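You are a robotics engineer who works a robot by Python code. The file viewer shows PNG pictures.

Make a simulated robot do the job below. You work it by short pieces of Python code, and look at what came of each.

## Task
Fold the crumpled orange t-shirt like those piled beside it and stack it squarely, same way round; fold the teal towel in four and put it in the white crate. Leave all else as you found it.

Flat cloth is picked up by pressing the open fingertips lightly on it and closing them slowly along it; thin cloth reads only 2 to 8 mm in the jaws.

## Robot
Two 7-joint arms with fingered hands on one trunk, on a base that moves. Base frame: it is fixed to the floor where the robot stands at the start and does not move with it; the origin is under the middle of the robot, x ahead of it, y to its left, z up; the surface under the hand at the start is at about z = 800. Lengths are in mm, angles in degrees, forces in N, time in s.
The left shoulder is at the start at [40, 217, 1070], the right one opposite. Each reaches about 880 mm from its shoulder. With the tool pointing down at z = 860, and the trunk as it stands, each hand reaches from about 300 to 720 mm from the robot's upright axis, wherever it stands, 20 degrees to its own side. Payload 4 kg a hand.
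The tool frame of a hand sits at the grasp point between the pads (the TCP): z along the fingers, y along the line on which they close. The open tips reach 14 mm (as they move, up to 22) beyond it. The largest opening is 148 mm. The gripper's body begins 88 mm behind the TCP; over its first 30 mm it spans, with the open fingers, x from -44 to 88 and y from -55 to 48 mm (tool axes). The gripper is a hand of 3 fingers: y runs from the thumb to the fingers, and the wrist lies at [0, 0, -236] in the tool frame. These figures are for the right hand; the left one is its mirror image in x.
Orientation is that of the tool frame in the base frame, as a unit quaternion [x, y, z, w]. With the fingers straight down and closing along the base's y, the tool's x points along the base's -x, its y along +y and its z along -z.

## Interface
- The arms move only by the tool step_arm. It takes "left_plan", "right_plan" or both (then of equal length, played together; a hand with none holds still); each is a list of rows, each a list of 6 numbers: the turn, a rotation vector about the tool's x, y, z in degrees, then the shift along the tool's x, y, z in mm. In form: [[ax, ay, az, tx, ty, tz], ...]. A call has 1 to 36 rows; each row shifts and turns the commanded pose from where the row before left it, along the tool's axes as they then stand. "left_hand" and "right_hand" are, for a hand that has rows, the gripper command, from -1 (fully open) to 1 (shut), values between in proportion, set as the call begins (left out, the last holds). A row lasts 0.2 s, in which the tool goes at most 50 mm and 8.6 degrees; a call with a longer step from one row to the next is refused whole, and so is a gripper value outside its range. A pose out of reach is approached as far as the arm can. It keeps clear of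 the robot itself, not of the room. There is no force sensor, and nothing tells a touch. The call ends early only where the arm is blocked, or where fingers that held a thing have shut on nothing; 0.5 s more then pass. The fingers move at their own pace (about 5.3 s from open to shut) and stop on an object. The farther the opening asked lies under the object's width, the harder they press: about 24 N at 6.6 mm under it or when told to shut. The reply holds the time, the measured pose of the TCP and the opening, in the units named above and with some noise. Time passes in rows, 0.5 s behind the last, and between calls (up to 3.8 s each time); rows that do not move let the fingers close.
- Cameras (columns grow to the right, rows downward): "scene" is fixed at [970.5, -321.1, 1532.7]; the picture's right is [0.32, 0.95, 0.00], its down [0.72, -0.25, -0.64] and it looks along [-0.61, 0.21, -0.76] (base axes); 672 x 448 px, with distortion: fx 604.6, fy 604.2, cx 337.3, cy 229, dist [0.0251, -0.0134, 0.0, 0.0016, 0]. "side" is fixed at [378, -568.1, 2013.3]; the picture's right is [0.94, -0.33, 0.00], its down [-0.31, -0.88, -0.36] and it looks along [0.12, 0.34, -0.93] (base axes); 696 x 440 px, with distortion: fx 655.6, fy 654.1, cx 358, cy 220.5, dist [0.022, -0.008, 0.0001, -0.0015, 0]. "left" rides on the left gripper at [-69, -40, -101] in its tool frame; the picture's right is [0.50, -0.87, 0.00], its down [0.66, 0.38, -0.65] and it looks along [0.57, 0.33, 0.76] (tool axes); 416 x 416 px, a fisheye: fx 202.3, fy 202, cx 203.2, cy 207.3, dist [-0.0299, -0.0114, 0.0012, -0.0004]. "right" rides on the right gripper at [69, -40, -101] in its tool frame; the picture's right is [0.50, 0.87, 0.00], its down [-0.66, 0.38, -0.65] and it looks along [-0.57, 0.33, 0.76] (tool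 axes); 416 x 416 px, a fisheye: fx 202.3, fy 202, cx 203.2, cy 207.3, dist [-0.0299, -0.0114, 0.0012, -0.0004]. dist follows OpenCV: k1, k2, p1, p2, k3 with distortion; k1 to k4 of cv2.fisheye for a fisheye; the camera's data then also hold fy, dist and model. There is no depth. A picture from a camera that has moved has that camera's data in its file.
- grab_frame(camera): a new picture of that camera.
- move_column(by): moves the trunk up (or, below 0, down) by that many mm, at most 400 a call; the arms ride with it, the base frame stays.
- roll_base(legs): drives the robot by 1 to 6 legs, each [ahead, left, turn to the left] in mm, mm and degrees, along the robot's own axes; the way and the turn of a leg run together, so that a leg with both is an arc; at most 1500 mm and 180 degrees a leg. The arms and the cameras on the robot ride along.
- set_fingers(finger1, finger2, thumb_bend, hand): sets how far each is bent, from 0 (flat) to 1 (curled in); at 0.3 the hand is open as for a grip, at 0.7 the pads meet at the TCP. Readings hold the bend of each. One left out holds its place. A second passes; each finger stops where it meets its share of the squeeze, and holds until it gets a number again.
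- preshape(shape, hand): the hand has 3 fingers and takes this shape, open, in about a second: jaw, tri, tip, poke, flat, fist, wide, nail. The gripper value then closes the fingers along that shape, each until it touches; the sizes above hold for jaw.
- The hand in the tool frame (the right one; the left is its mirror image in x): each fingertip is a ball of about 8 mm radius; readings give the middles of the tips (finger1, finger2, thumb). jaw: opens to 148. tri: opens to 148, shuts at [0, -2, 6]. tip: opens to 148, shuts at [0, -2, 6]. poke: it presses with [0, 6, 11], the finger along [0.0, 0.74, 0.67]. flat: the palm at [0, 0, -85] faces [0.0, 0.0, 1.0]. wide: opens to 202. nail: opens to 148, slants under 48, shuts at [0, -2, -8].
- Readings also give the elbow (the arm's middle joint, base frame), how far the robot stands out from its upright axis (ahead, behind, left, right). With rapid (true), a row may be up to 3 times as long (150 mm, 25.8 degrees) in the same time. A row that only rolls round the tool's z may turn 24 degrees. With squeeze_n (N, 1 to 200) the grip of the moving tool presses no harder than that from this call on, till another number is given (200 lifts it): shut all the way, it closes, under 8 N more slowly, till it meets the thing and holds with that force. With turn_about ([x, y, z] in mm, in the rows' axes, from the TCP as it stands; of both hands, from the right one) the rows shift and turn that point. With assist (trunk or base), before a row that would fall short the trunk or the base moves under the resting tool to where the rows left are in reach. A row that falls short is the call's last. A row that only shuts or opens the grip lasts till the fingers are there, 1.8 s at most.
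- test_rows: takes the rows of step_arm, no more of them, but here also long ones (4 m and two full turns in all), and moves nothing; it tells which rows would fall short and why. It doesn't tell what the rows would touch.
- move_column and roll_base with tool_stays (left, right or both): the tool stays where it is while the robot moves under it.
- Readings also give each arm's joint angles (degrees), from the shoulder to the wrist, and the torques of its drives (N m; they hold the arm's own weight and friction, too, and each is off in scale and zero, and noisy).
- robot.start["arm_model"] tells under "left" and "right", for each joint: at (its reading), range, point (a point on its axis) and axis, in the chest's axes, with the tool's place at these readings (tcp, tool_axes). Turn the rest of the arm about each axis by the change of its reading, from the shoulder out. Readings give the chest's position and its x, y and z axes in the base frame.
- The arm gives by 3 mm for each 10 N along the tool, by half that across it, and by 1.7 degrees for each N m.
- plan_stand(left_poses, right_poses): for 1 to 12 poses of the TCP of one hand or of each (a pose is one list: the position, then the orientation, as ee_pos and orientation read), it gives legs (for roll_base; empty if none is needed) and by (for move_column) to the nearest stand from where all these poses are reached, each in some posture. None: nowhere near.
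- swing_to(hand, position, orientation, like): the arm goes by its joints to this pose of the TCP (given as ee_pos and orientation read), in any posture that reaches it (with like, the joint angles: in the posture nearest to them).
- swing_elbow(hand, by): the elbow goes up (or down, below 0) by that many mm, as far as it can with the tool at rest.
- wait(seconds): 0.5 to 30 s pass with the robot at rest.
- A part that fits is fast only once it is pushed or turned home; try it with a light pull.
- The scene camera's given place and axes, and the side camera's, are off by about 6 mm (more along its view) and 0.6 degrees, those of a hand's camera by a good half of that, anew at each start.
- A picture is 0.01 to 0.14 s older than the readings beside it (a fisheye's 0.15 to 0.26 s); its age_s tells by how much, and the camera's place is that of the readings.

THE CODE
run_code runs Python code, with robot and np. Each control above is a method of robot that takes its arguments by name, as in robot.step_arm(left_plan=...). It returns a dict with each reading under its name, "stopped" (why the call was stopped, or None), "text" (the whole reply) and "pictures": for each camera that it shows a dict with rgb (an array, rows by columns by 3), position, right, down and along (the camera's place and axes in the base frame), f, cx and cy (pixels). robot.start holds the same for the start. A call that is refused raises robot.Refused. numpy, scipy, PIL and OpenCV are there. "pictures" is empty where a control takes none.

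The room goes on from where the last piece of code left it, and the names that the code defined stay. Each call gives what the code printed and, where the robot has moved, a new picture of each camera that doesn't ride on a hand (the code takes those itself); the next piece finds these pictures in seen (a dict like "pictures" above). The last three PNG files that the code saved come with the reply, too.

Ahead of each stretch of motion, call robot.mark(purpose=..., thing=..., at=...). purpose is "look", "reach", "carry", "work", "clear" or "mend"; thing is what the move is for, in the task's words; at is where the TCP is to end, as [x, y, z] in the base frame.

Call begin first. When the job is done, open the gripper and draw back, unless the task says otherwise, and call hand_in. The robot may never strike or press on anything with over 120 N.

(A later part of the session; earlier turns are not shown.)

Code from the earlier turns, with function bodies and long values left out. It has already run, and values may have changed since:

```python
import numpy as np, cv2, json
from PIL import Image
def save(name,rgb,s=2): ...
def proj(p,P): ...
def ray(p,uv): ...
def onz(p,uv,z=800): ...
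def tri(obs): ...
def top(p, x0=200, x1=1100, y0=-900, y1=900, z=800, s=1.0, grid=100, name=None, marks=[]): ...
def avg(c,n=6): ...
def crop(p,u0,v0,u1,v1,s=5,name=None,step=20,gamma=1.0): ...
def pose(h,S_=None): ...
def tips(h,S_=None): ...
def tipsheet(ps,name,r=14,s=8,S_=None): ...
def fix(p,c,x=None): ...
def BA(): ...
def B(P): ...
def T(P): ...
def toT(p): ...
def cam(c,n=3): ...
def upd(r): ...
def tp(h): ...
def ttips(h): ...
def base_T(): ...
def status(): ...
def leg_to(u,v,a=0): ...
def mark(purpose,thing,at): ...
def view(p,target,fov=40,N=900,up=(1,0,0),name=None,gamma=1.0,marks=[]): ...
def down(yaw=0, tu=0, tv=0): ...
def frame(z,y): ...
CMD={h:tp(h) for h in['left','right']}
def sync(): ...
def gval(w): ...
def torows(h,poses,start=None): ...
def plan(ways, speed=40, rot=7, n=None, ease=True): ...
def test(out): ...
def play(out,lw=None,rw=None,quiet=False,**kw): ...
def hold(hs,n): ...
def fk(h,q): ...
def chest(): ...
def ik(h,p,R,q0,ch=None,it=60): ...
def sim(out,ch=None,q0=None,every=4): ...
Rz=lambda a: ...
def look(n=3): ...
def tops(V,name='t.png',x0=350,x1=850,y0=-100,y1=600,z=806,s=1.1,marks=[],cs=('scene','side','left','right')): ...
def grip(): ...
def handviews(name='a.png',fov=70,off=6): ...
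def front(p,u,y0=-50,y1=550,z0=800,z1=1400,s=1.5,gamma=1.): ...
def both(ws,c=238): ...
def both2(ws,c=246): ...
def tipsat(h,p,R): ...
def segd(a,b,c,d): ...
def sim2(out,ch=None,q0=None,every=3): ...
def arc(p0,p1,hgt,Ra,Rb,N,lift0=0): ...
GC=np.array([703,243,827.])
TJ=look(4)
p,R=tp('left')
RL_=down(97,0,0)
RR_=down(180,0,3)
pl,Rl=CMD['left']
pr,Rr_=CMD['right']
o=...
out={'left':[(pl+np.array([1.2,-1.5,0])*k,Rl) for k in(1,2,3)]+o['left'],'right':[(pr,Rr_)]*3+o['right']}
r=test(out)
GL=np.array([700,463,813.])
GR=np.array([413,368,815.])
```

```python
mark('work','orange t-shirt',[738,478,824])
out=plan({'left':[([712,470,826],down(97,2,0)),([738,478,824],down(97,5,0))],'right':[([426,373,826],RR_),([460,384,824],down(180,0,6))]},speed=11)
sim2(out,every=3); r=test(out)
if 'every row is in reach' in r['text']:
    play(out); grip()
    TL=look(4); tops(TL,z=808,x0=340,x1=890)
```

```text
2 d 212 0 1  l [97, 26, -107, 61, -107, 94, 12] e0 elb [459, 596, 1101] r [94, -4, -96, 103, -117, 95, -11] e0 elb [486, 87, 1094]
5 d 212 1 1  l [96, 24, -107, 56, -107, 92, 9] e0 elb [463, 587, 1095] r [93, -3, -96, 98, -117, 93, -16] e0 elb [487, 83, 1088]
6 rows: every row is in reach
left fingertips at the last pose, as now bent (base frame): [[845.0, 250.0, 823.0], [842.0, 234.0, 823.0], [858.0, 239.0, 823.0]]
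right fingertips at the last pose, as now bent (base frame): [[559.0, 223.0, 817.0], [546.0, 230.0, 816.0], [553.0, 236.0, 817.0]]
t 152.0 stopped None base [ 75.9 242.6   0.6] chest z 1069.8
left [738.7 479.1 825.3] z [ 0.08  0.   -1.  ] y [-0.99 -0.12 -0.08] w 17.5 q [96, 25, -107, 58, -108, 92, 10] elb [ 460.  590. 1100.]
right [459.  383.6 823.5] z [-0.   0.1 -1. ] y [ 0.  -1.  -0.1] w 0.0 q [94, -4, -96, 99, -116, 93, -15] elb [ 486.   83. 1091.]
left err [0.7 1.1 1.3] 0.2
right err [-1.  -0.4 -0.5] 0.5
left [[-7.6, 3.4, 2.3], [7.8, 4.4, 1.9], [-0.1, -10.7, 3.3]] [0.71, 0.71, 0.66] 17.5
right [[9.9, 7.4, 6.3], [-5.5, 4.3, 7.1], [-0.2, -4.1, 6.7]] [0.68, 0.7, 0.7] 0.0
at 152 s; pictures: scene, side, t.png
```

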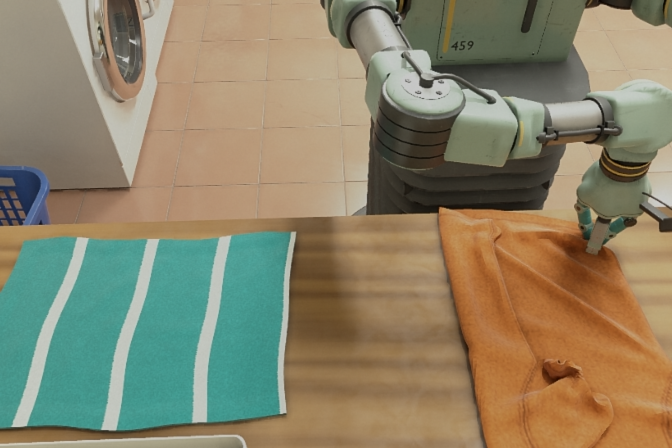

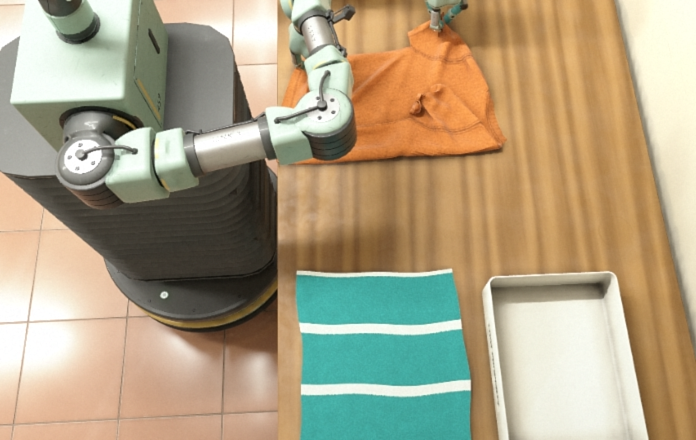

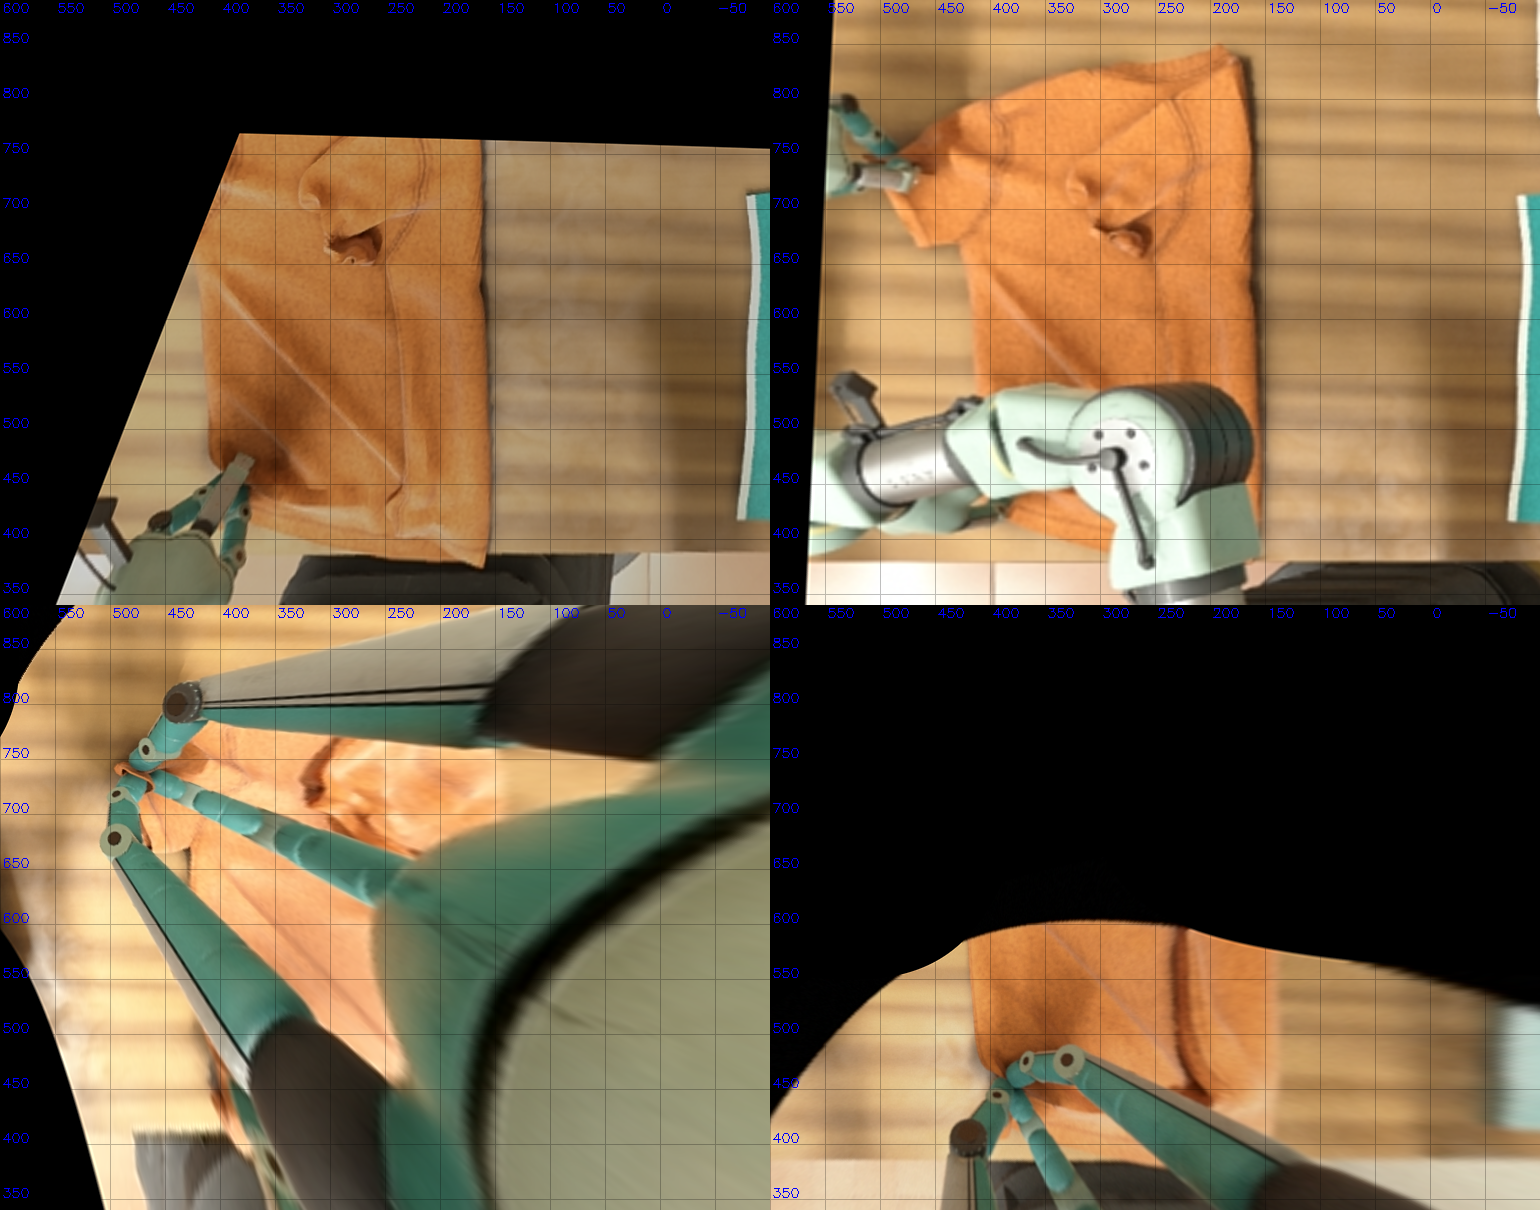

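```python
fold={'right':arc(CMD['right'][0],[446,280,830],36,CMD['right'][1],down(180,0,38),18),'left':arc(CMD['left'][0],[728,252,838],72,CMD['left'][1],down(85,14,0),18)}
sim2(fold,every=3); r=test(fold)
if 'every row is in reach' in r['text']:
    mark('work','orange t-shirt',[728,252,838])
    play(fold); grip()
    TM=look(4); tops(TM,z=812,x0=340,x1=890)
```

```text
2 d 229 1 1  l [99, 23, -107, 59, -108, 93, 11] e0 elb [463, 583, 1116] r [93, 1, -93, 103, -117, 91, -14] e0 elb [491, 54, 1089]
5 d 242 1 2  l [102, 20, -106, 61, -108, 95, 13] e0 elb [466, 564, 1136] r [92, 8, -90, 111, -118, 88, -12] e0 elb [492, 12, 1083]
8 d 248 1 2  l [103, 15, -105, 62, -109, 95, 16] e0 elb [472, 533, 1145] r [89, 15, -87, 117, -119, 84, -10] e0 elb [487, -33, 1069]
11 d 249 1 2  l [102, 10, -105, 61, -110, 94, 20] e0 elb [478, 499, 1140] r [86, 22, -85, 123, -120, 80, -10] e0 elb [476, -79, 1047]
14 d 248 1 2  l [100, 6, -104, 60, -112, 90, 24] e0 elb [483, 471, 1123] r [80, 29, -84, 127, -122, 74, -11] e0 elb [458, -118, 1018]
17 d 246 1 2  l [96, 3, -105, 60, -114, 87, 26] e0 elb [485, 458, 1103] r [75, 33, -84, 129, -123, 68, -13] e0 elb [440, -144, 992]
18 rows: every row is in reach
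left fingertips at the last pose, as now bent (base frame): [[772.0, 37.0, 836.0], [766.0, 22.0, 836.0], [783.0, 24.0, 839.0]]
right fingertips at the last pose, as now bent (base frame): [[517.0, 132.0, 820.0], [504.0, 139.0, 821.0], [510.0, 143.0, 826.0]]
t 157.2 stopped None base [ 75.9 242.6   0.6] chest z 1061.5
left [730.1 253.8 839.5] z [ 0.24  0.   -0.97] y [-0.97  0.08 -0.24] w 16.8 q [98, 4, -105, 62, -114, 87, 27] elb [ 484.  462. 1106.]
right [445.9 279.6 829.7] z [ 0.    0.62 -0.79] y [ 0.   -0.79 -0.62] w 0.0 q [76, 32, -83, 130, -123, 70, -12] elb [ 442. -142.  988.]
right err [-0.1 -0.4 -0.3] 0.2
left err [2.1 1.8 1.5] 0.3
left [[-7.4, 3.0, 1.9], [7.8, 4.4, 1.9], [-0.1, -10.7, 3.3]] [0.71, 0.71, 0.66] 16.8
right [[9.9, 7.4, 6.3], [-5.5, 4.3, 7.1], [-0.2, -4.1, 6.7]] [0.68, 0.7, 0.7] 0.0
at 157 s; pictures: scene, side, t.png
```

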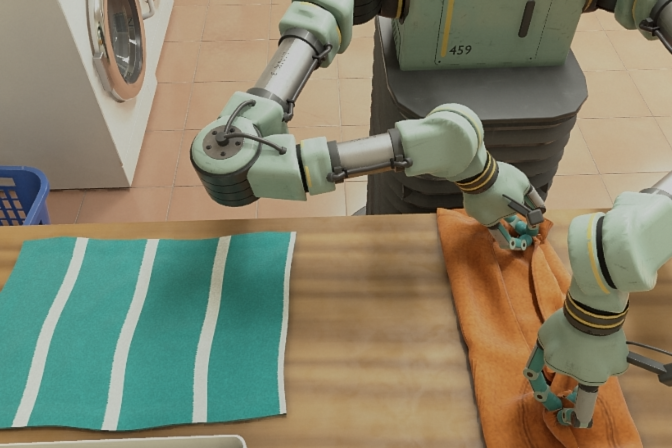

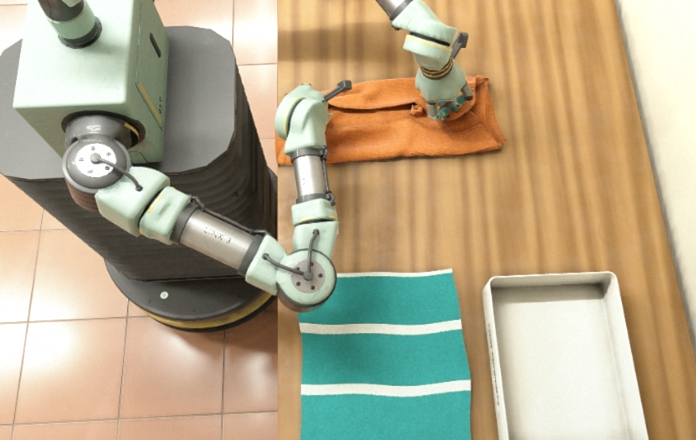

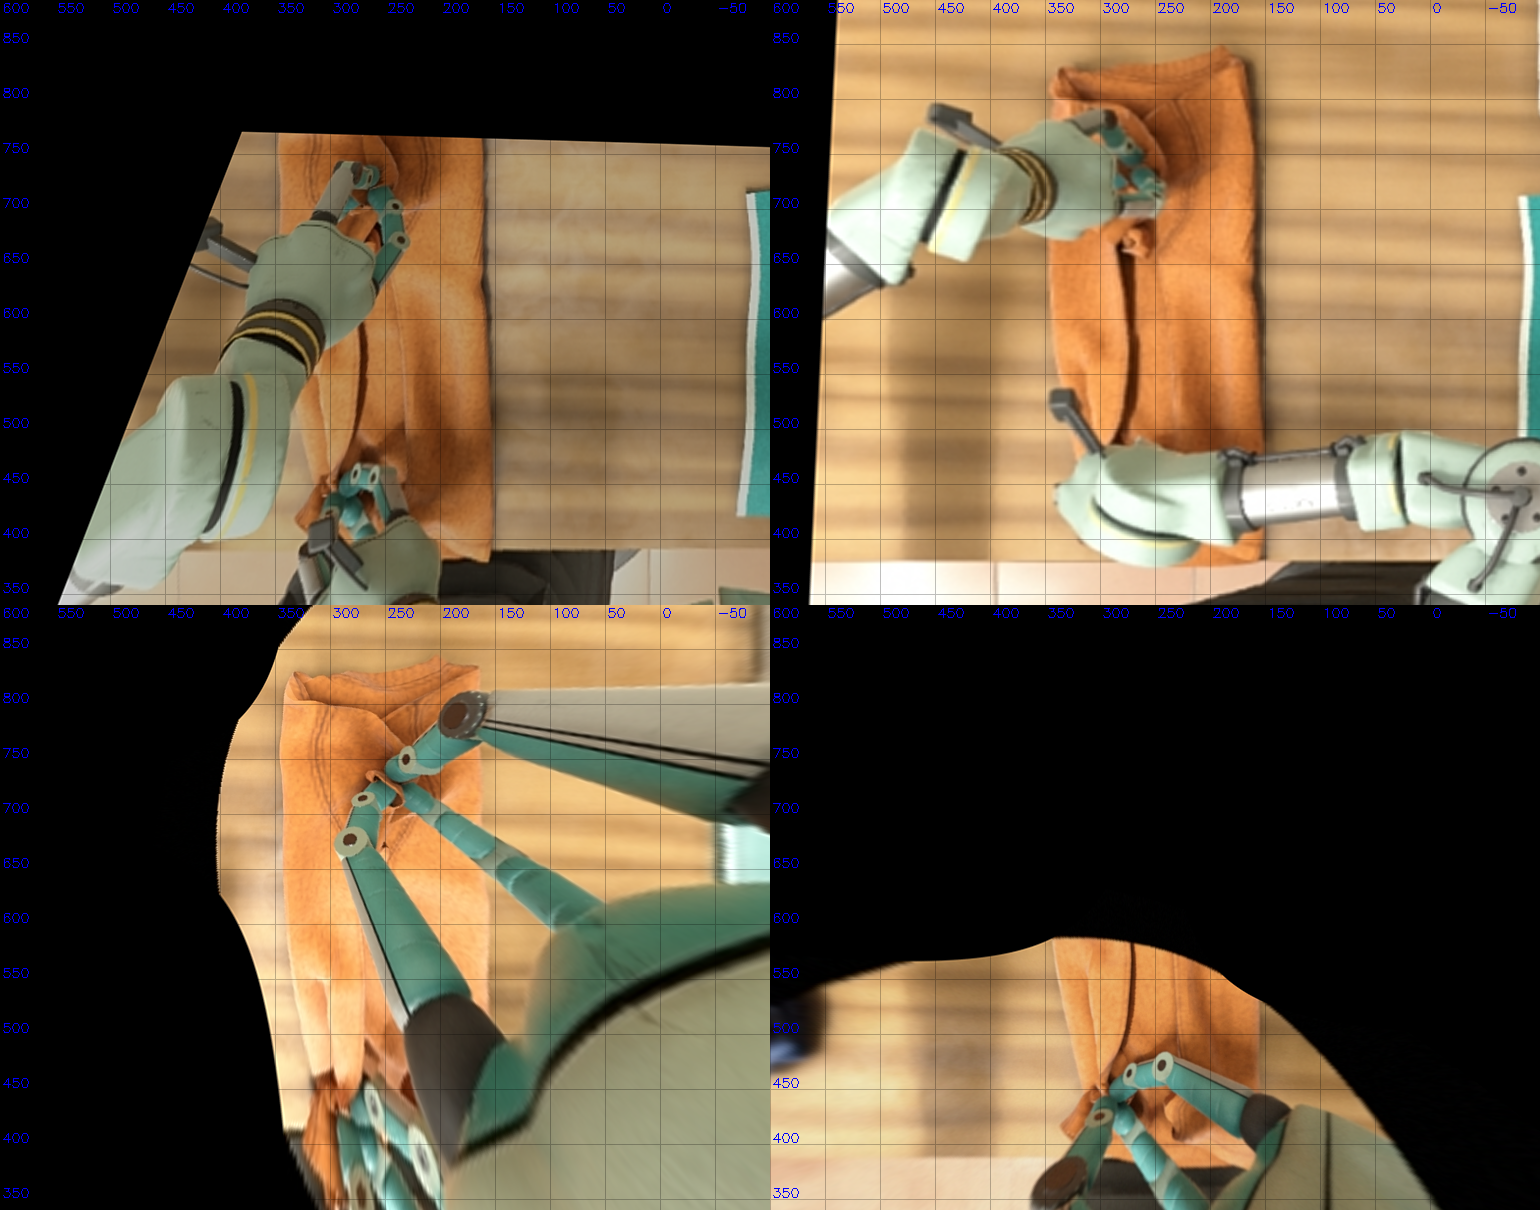

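```python
TM=look(6)
crop(TM['scene'],430,190,600,340,7,'a.png',gamma=.7)
view(TM['right'],[450,290,815],fov=70,up=(1,0,0),name='b.png',gamma=1.2)
view(TM['left'],[470,300,815],fov=30,up=(0,0,1),name='c.png',gamma=1.6);
```

```text
at 157 s; pictures: a.png, b.png, c.png
```

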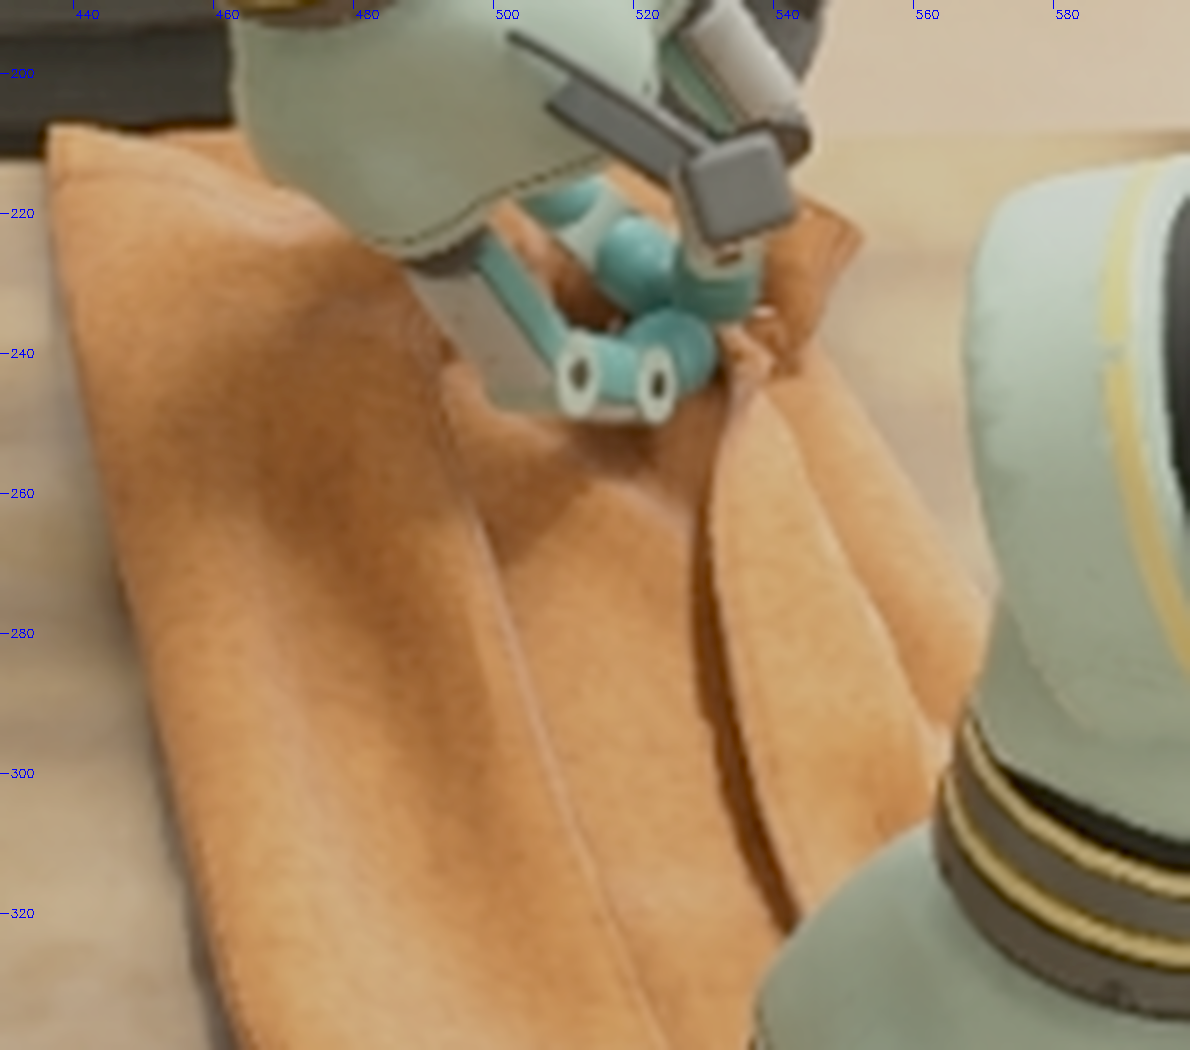

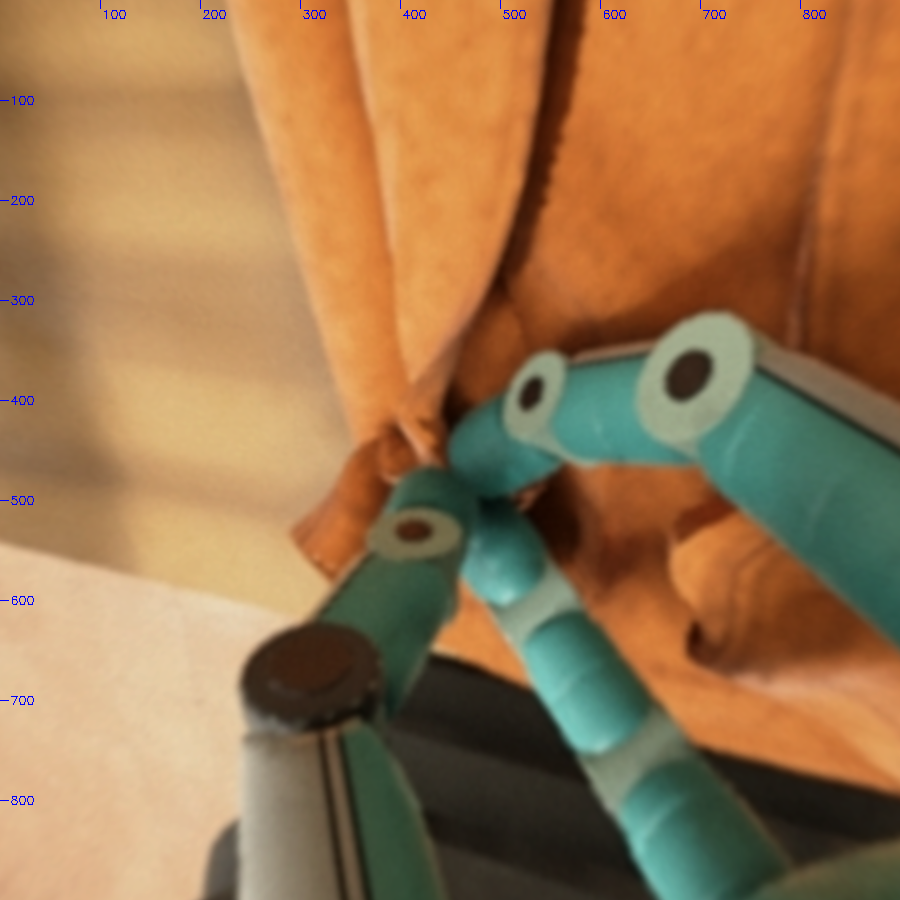

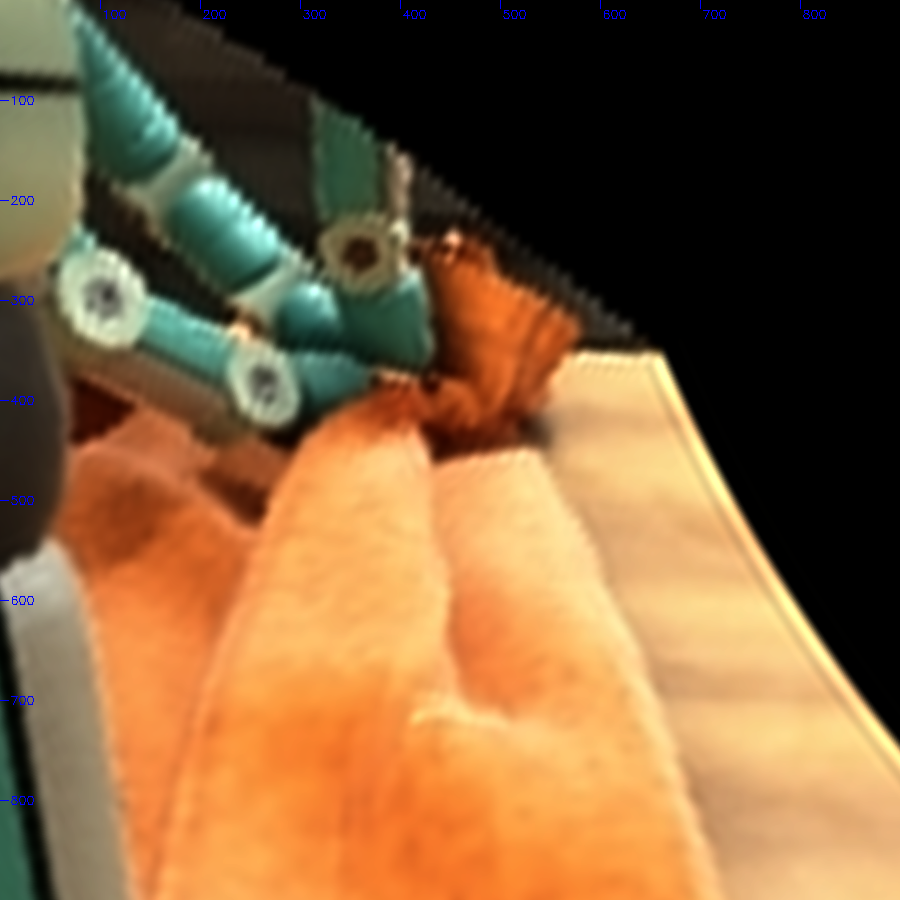

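```python
mark('mend','orange t-shirt',[436,385,828])
out=plan({'right':[([442,320,848],down(180,0,28)),([438,360,843],down(180,0,18)),([436,385,828],down(180,0,12))]},speed=16)
sim2(out,every=3); r=test(out)
if 'every row is in reach' in r['text']:
    play(out); grip()
    TN=look(4); tops(TN,z=810,x0=340,x1=890)
    view(TN['right'],[450,340,815],fov=85,up=(1,0,0),name='b.png',gamma=1.2)
    crop(TN['scene'],430,190,640,340,6,'a.png',gamma=.7)
```

```text
2 d 205 1 2  l [97, 4, -105, 60, -114, 87, 26] e0 elb [485, 457, 1102] r [83, 22, -85, 125, -123, 79, -9] e0 elb [474, -82, 1025]
5 d 158 1 2  l [97, 4, -105, 60, -114, 87, 26] e0 elb [485, 457, 1102] r [89, 9, -89, 116, -121, 87, -7] e0 elb [491, 1, 1059]
8 d 123 1 1  l [97, 4, -105, 60, -114, 87, 26] e0 elb [485, 457, 1102] r [92, 0, -92, 106, -120, 91, -9] e0 elb [490, 62, 1071]
9 rows: every row is in reach
right fingertips at the last pose, as now bent (base frame): [[537.0, 231.0, 820.0], [524.0, 239.0, 820.0], [531.0, 245.0, 821.0]]
t 160.0 stopped None base [ 75.9 242.6   0.6] chest z 1061.5
left [729.4 254.7 839.1] z [ 0.24 -0.   -0.97] y [-0.97  0.08 -0.24] w 16.8 q [98, 4, -105, 62, -114, 87, 27] elb [ 483.  463. 1106.]
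right [435.3 385.6 827.6] z [-0.    0.21 -0.98] y [ 0.01 -0.98 -0.21] w 0.0 q [92, -1, -92, 107, -120, 91, -8] elb [ 489.   64. 1073.]
right err [-0.7  0.6 -0.4] 0.5
left [[-6.8, 4.5, 2.4], [7.8, 4.4, 1.9], [-0.1, -10.7, 3.3]] [0.71, 0.71, 0.66] 16.8
right [[9.9, 7.4, 6.3], [-5.5, 4.3, 7.1], [-0.2, -4.1, 6.7]] [0.68, 0.7, 0.7] 0.0
at 160 s; pictures: scene, side, t.png, b.png, a.png
```

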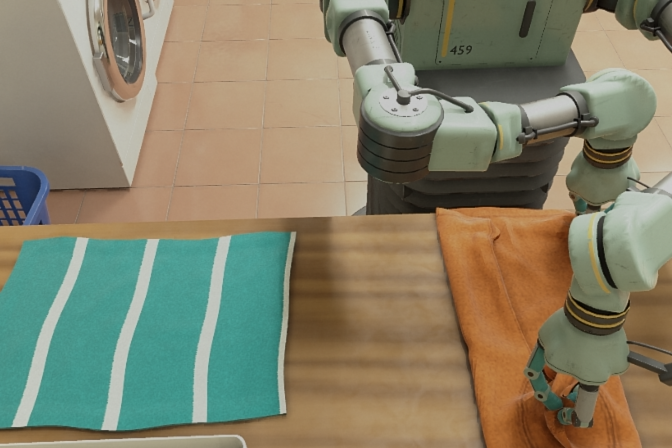

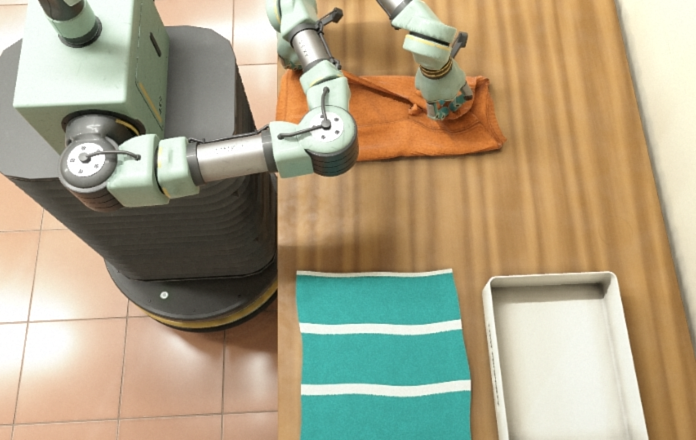

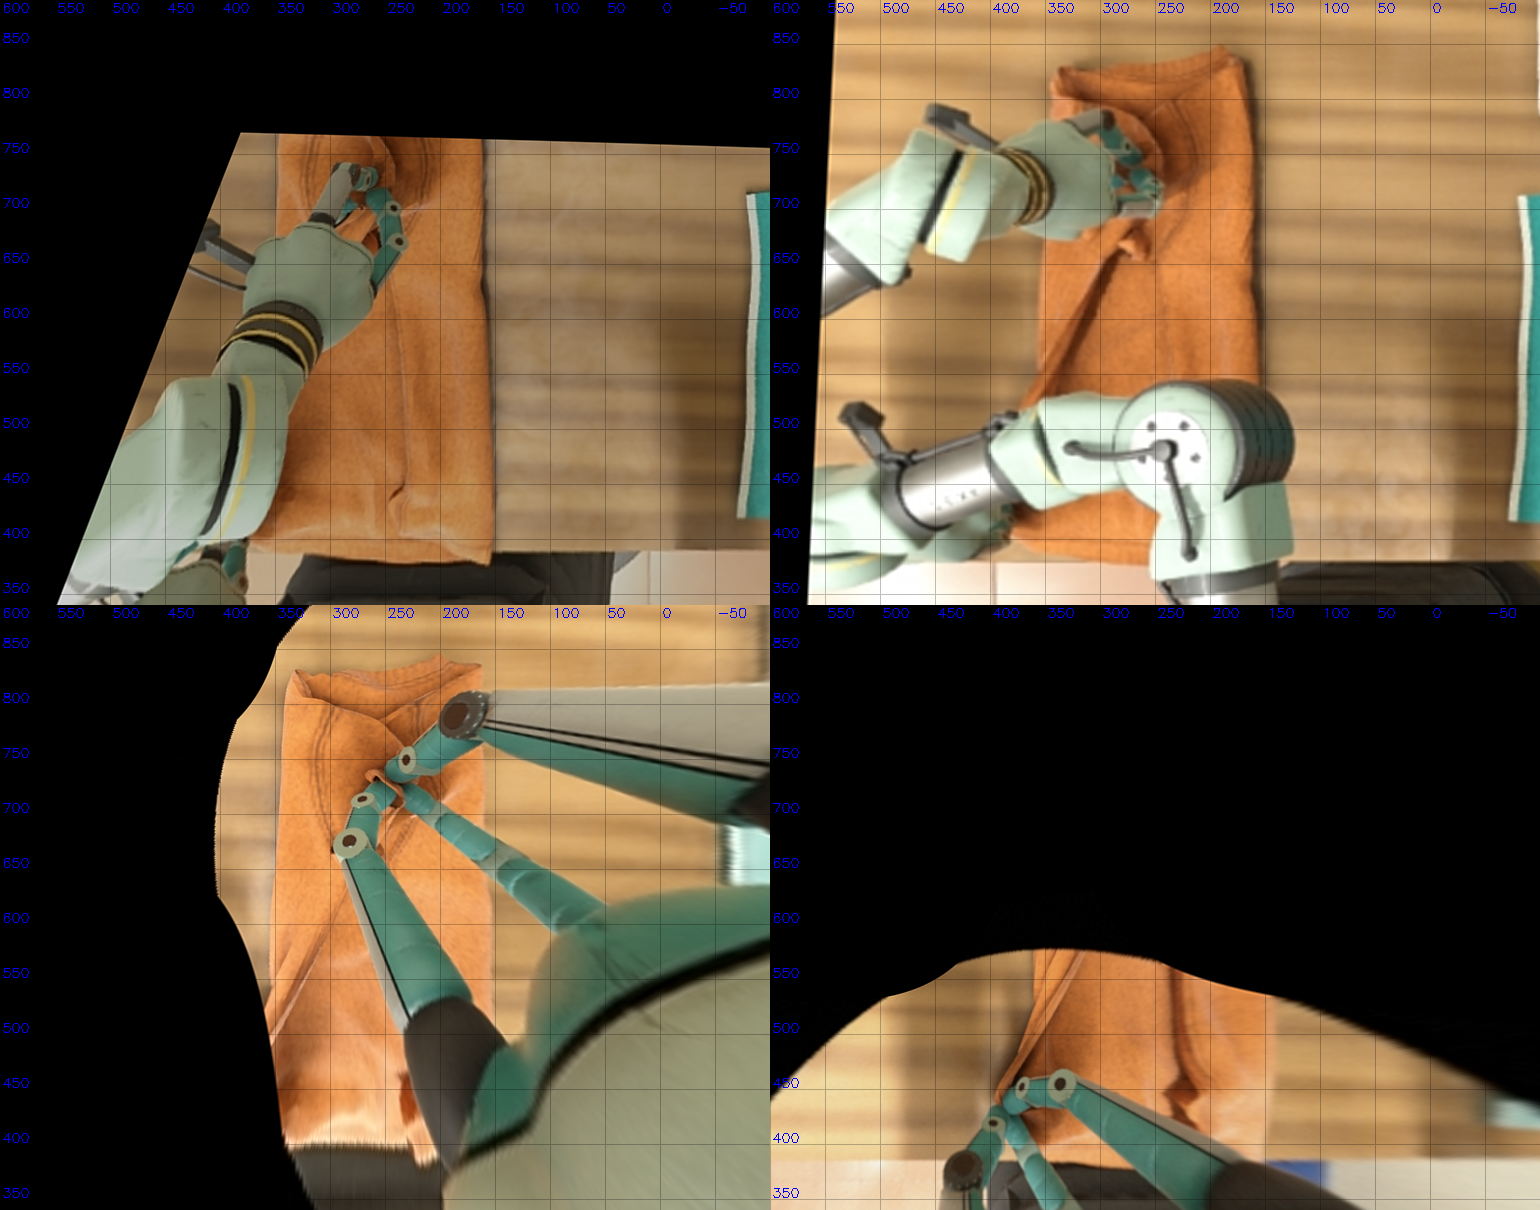

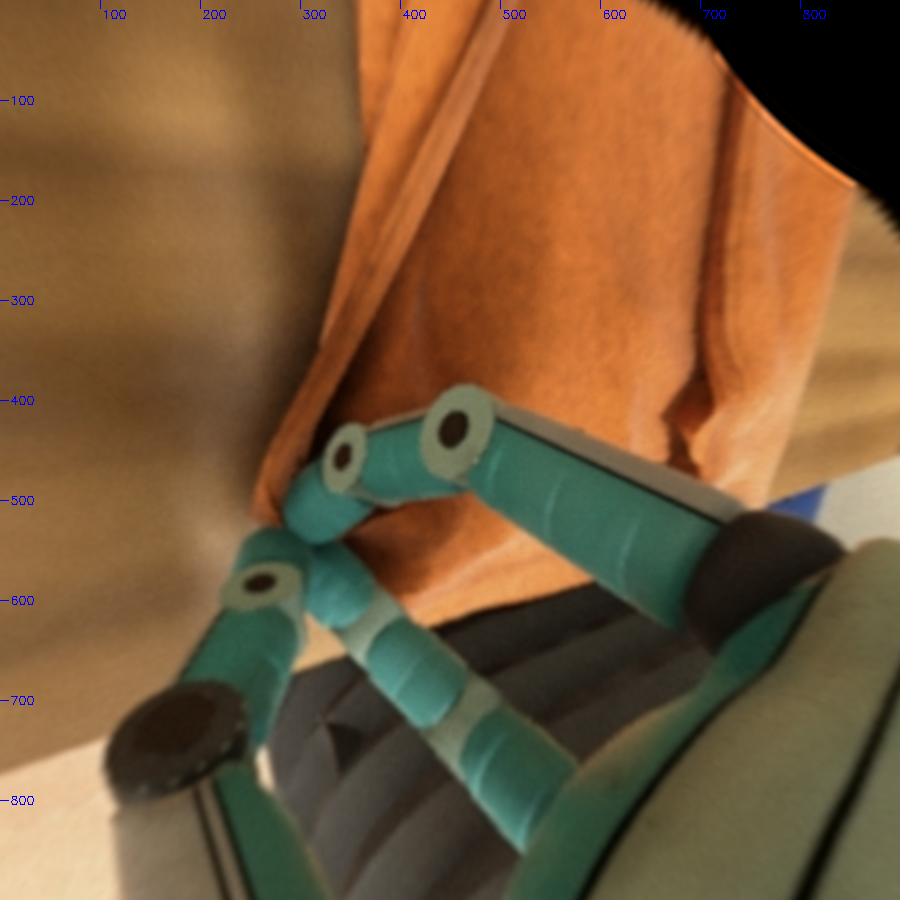

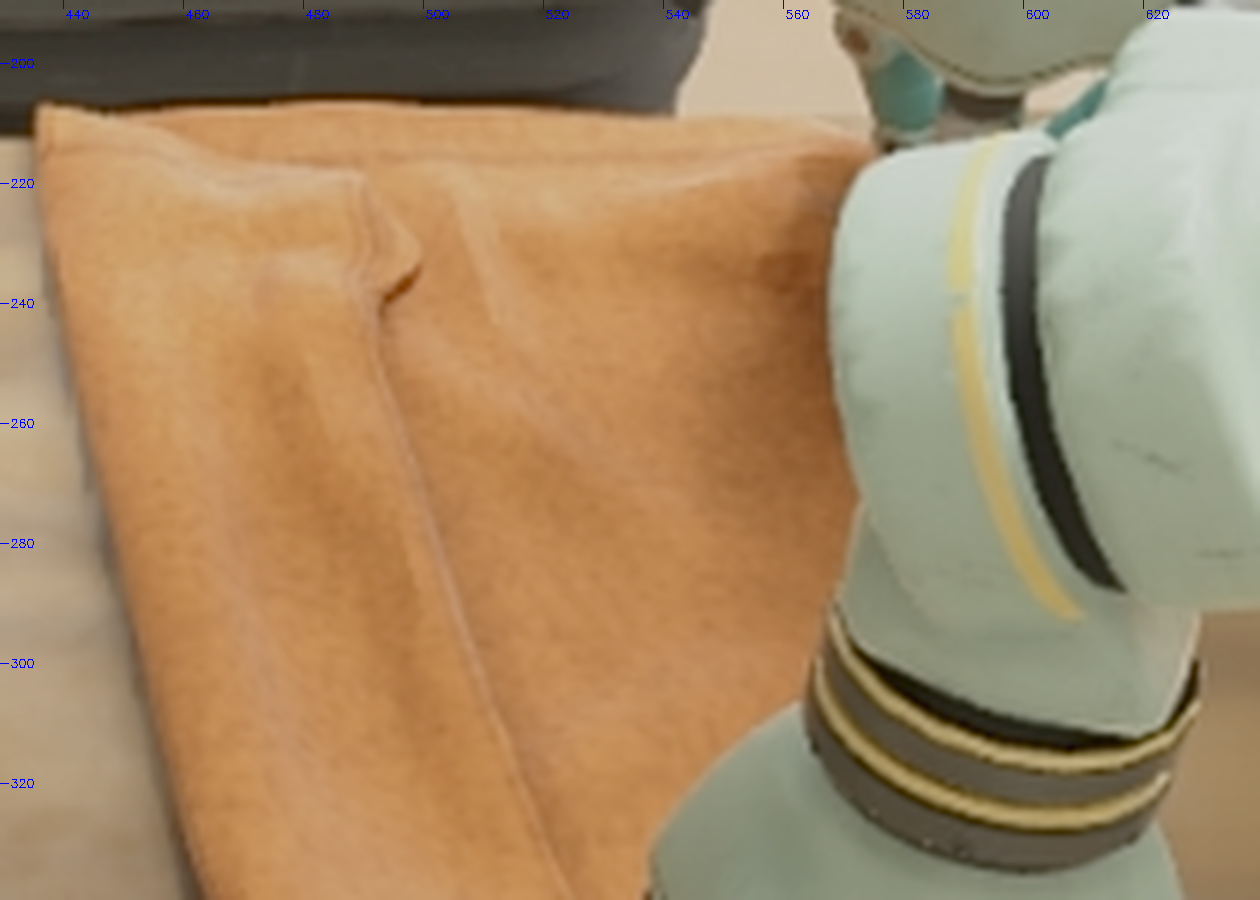

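```python
mark('work','orange t-shirt',[434,296,838])
out=plan({'right':[([435,372,856],down(180,0,26)),([434,342,874],down(180,0,44)),([434,313,862],down(180,0,55)),([434,296,838],down(180,0,58))]},speed=12,rot=5)
sim2(out,every=3); r=test(out)
if 'every row is in reach' in r['text']:
    play(out); grip()
    TN=look(4); tops(TN,z=812,x0=340,x1=890)
    view(TN['right'],[450,310,815],fov=85,up=(1,0,0),name='b.png',gamma=1.2)
    crop(TN['scene'],430,190,640,340,6,'a.png',gamma=.7)
```

```text
2 d 156 1 2  l [97, 4, -105, 60, -114, 87, 26] e0 elb [485, 458, 1101] r [88, 9, -87, 116, -122, 84, -5] e0 elb [491, 5, 1051]
5 d 196 1 2  l [97, 4, -105, 60, -114, 87, 26] e0 elb [485, 458, 1101] r [81, 20, -80, 125, -125, 75, -4] e0 elb [476, -65, 1009]
8 d 237 1 2  l [97, 4, -105, 60, -114, 87, 26] e0 elb [485, 458, 1101] r [70, 31, -76, 131, -125, 62, -8] e0 elb [437, -135, 955]
11 d 273 1 2  l [97, 4, -105, 60, -114, 87, 26] e0 elb [485, 458, 1101] r [61, 38, -75, 131, -121, 52, -15] e0 elb [400, -173, 924]
12 d 275 2 2  l [97, 4, -105, 60, -114, 87, 26] e0 elb [485, 458, 1101] r [60, 39, -75, 131, -121, 50, -17] e0 elb [395, -177, 920]
13 rows: every row is in reach
right fingertips at the last pose, as now bent (base frame): [[511.0, 154.0, 828.0], [497.0, 160.0, 830.0], [503.0, 163.0, 837.0]]
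t 163.9 stopped None base [ 75.9 242.6   0.6] chest z 1069.1
left [729.6 253.6 839. ] z [ 0.24  0.   -0.97] y [-0.97  0.08 -0.24] w 16.8 q [97, 4, -105, 62, -114, 87, 28] elb [ 484.  462. 1108.]
right [433.4 295.8 837. ] z [-0.    0.85 -0.53] y [ 0.   -0.53 -0.85] w 0.0 q [60, 39, -76, 131, -123, 50, -16] elb [ 393. -177.  923.]
right err [-0.6 -0.2 -1. ] 0.1
left [[-6.9, 3.5, 1.8], [7.8, 4.4, 1.9], [-0.1, -10.7, 3.3]] [0.71, 0.71, 0.66] 16.8
right [[9.9, 7.4, 6.3], [-5.5, 4.3, 7.1], [-0.2, -4.1, 6.7]] [0.68, 0.7, 0.7] 0.0
at 164 s; pictures: scene, side, t.png, b.png, a.png
```

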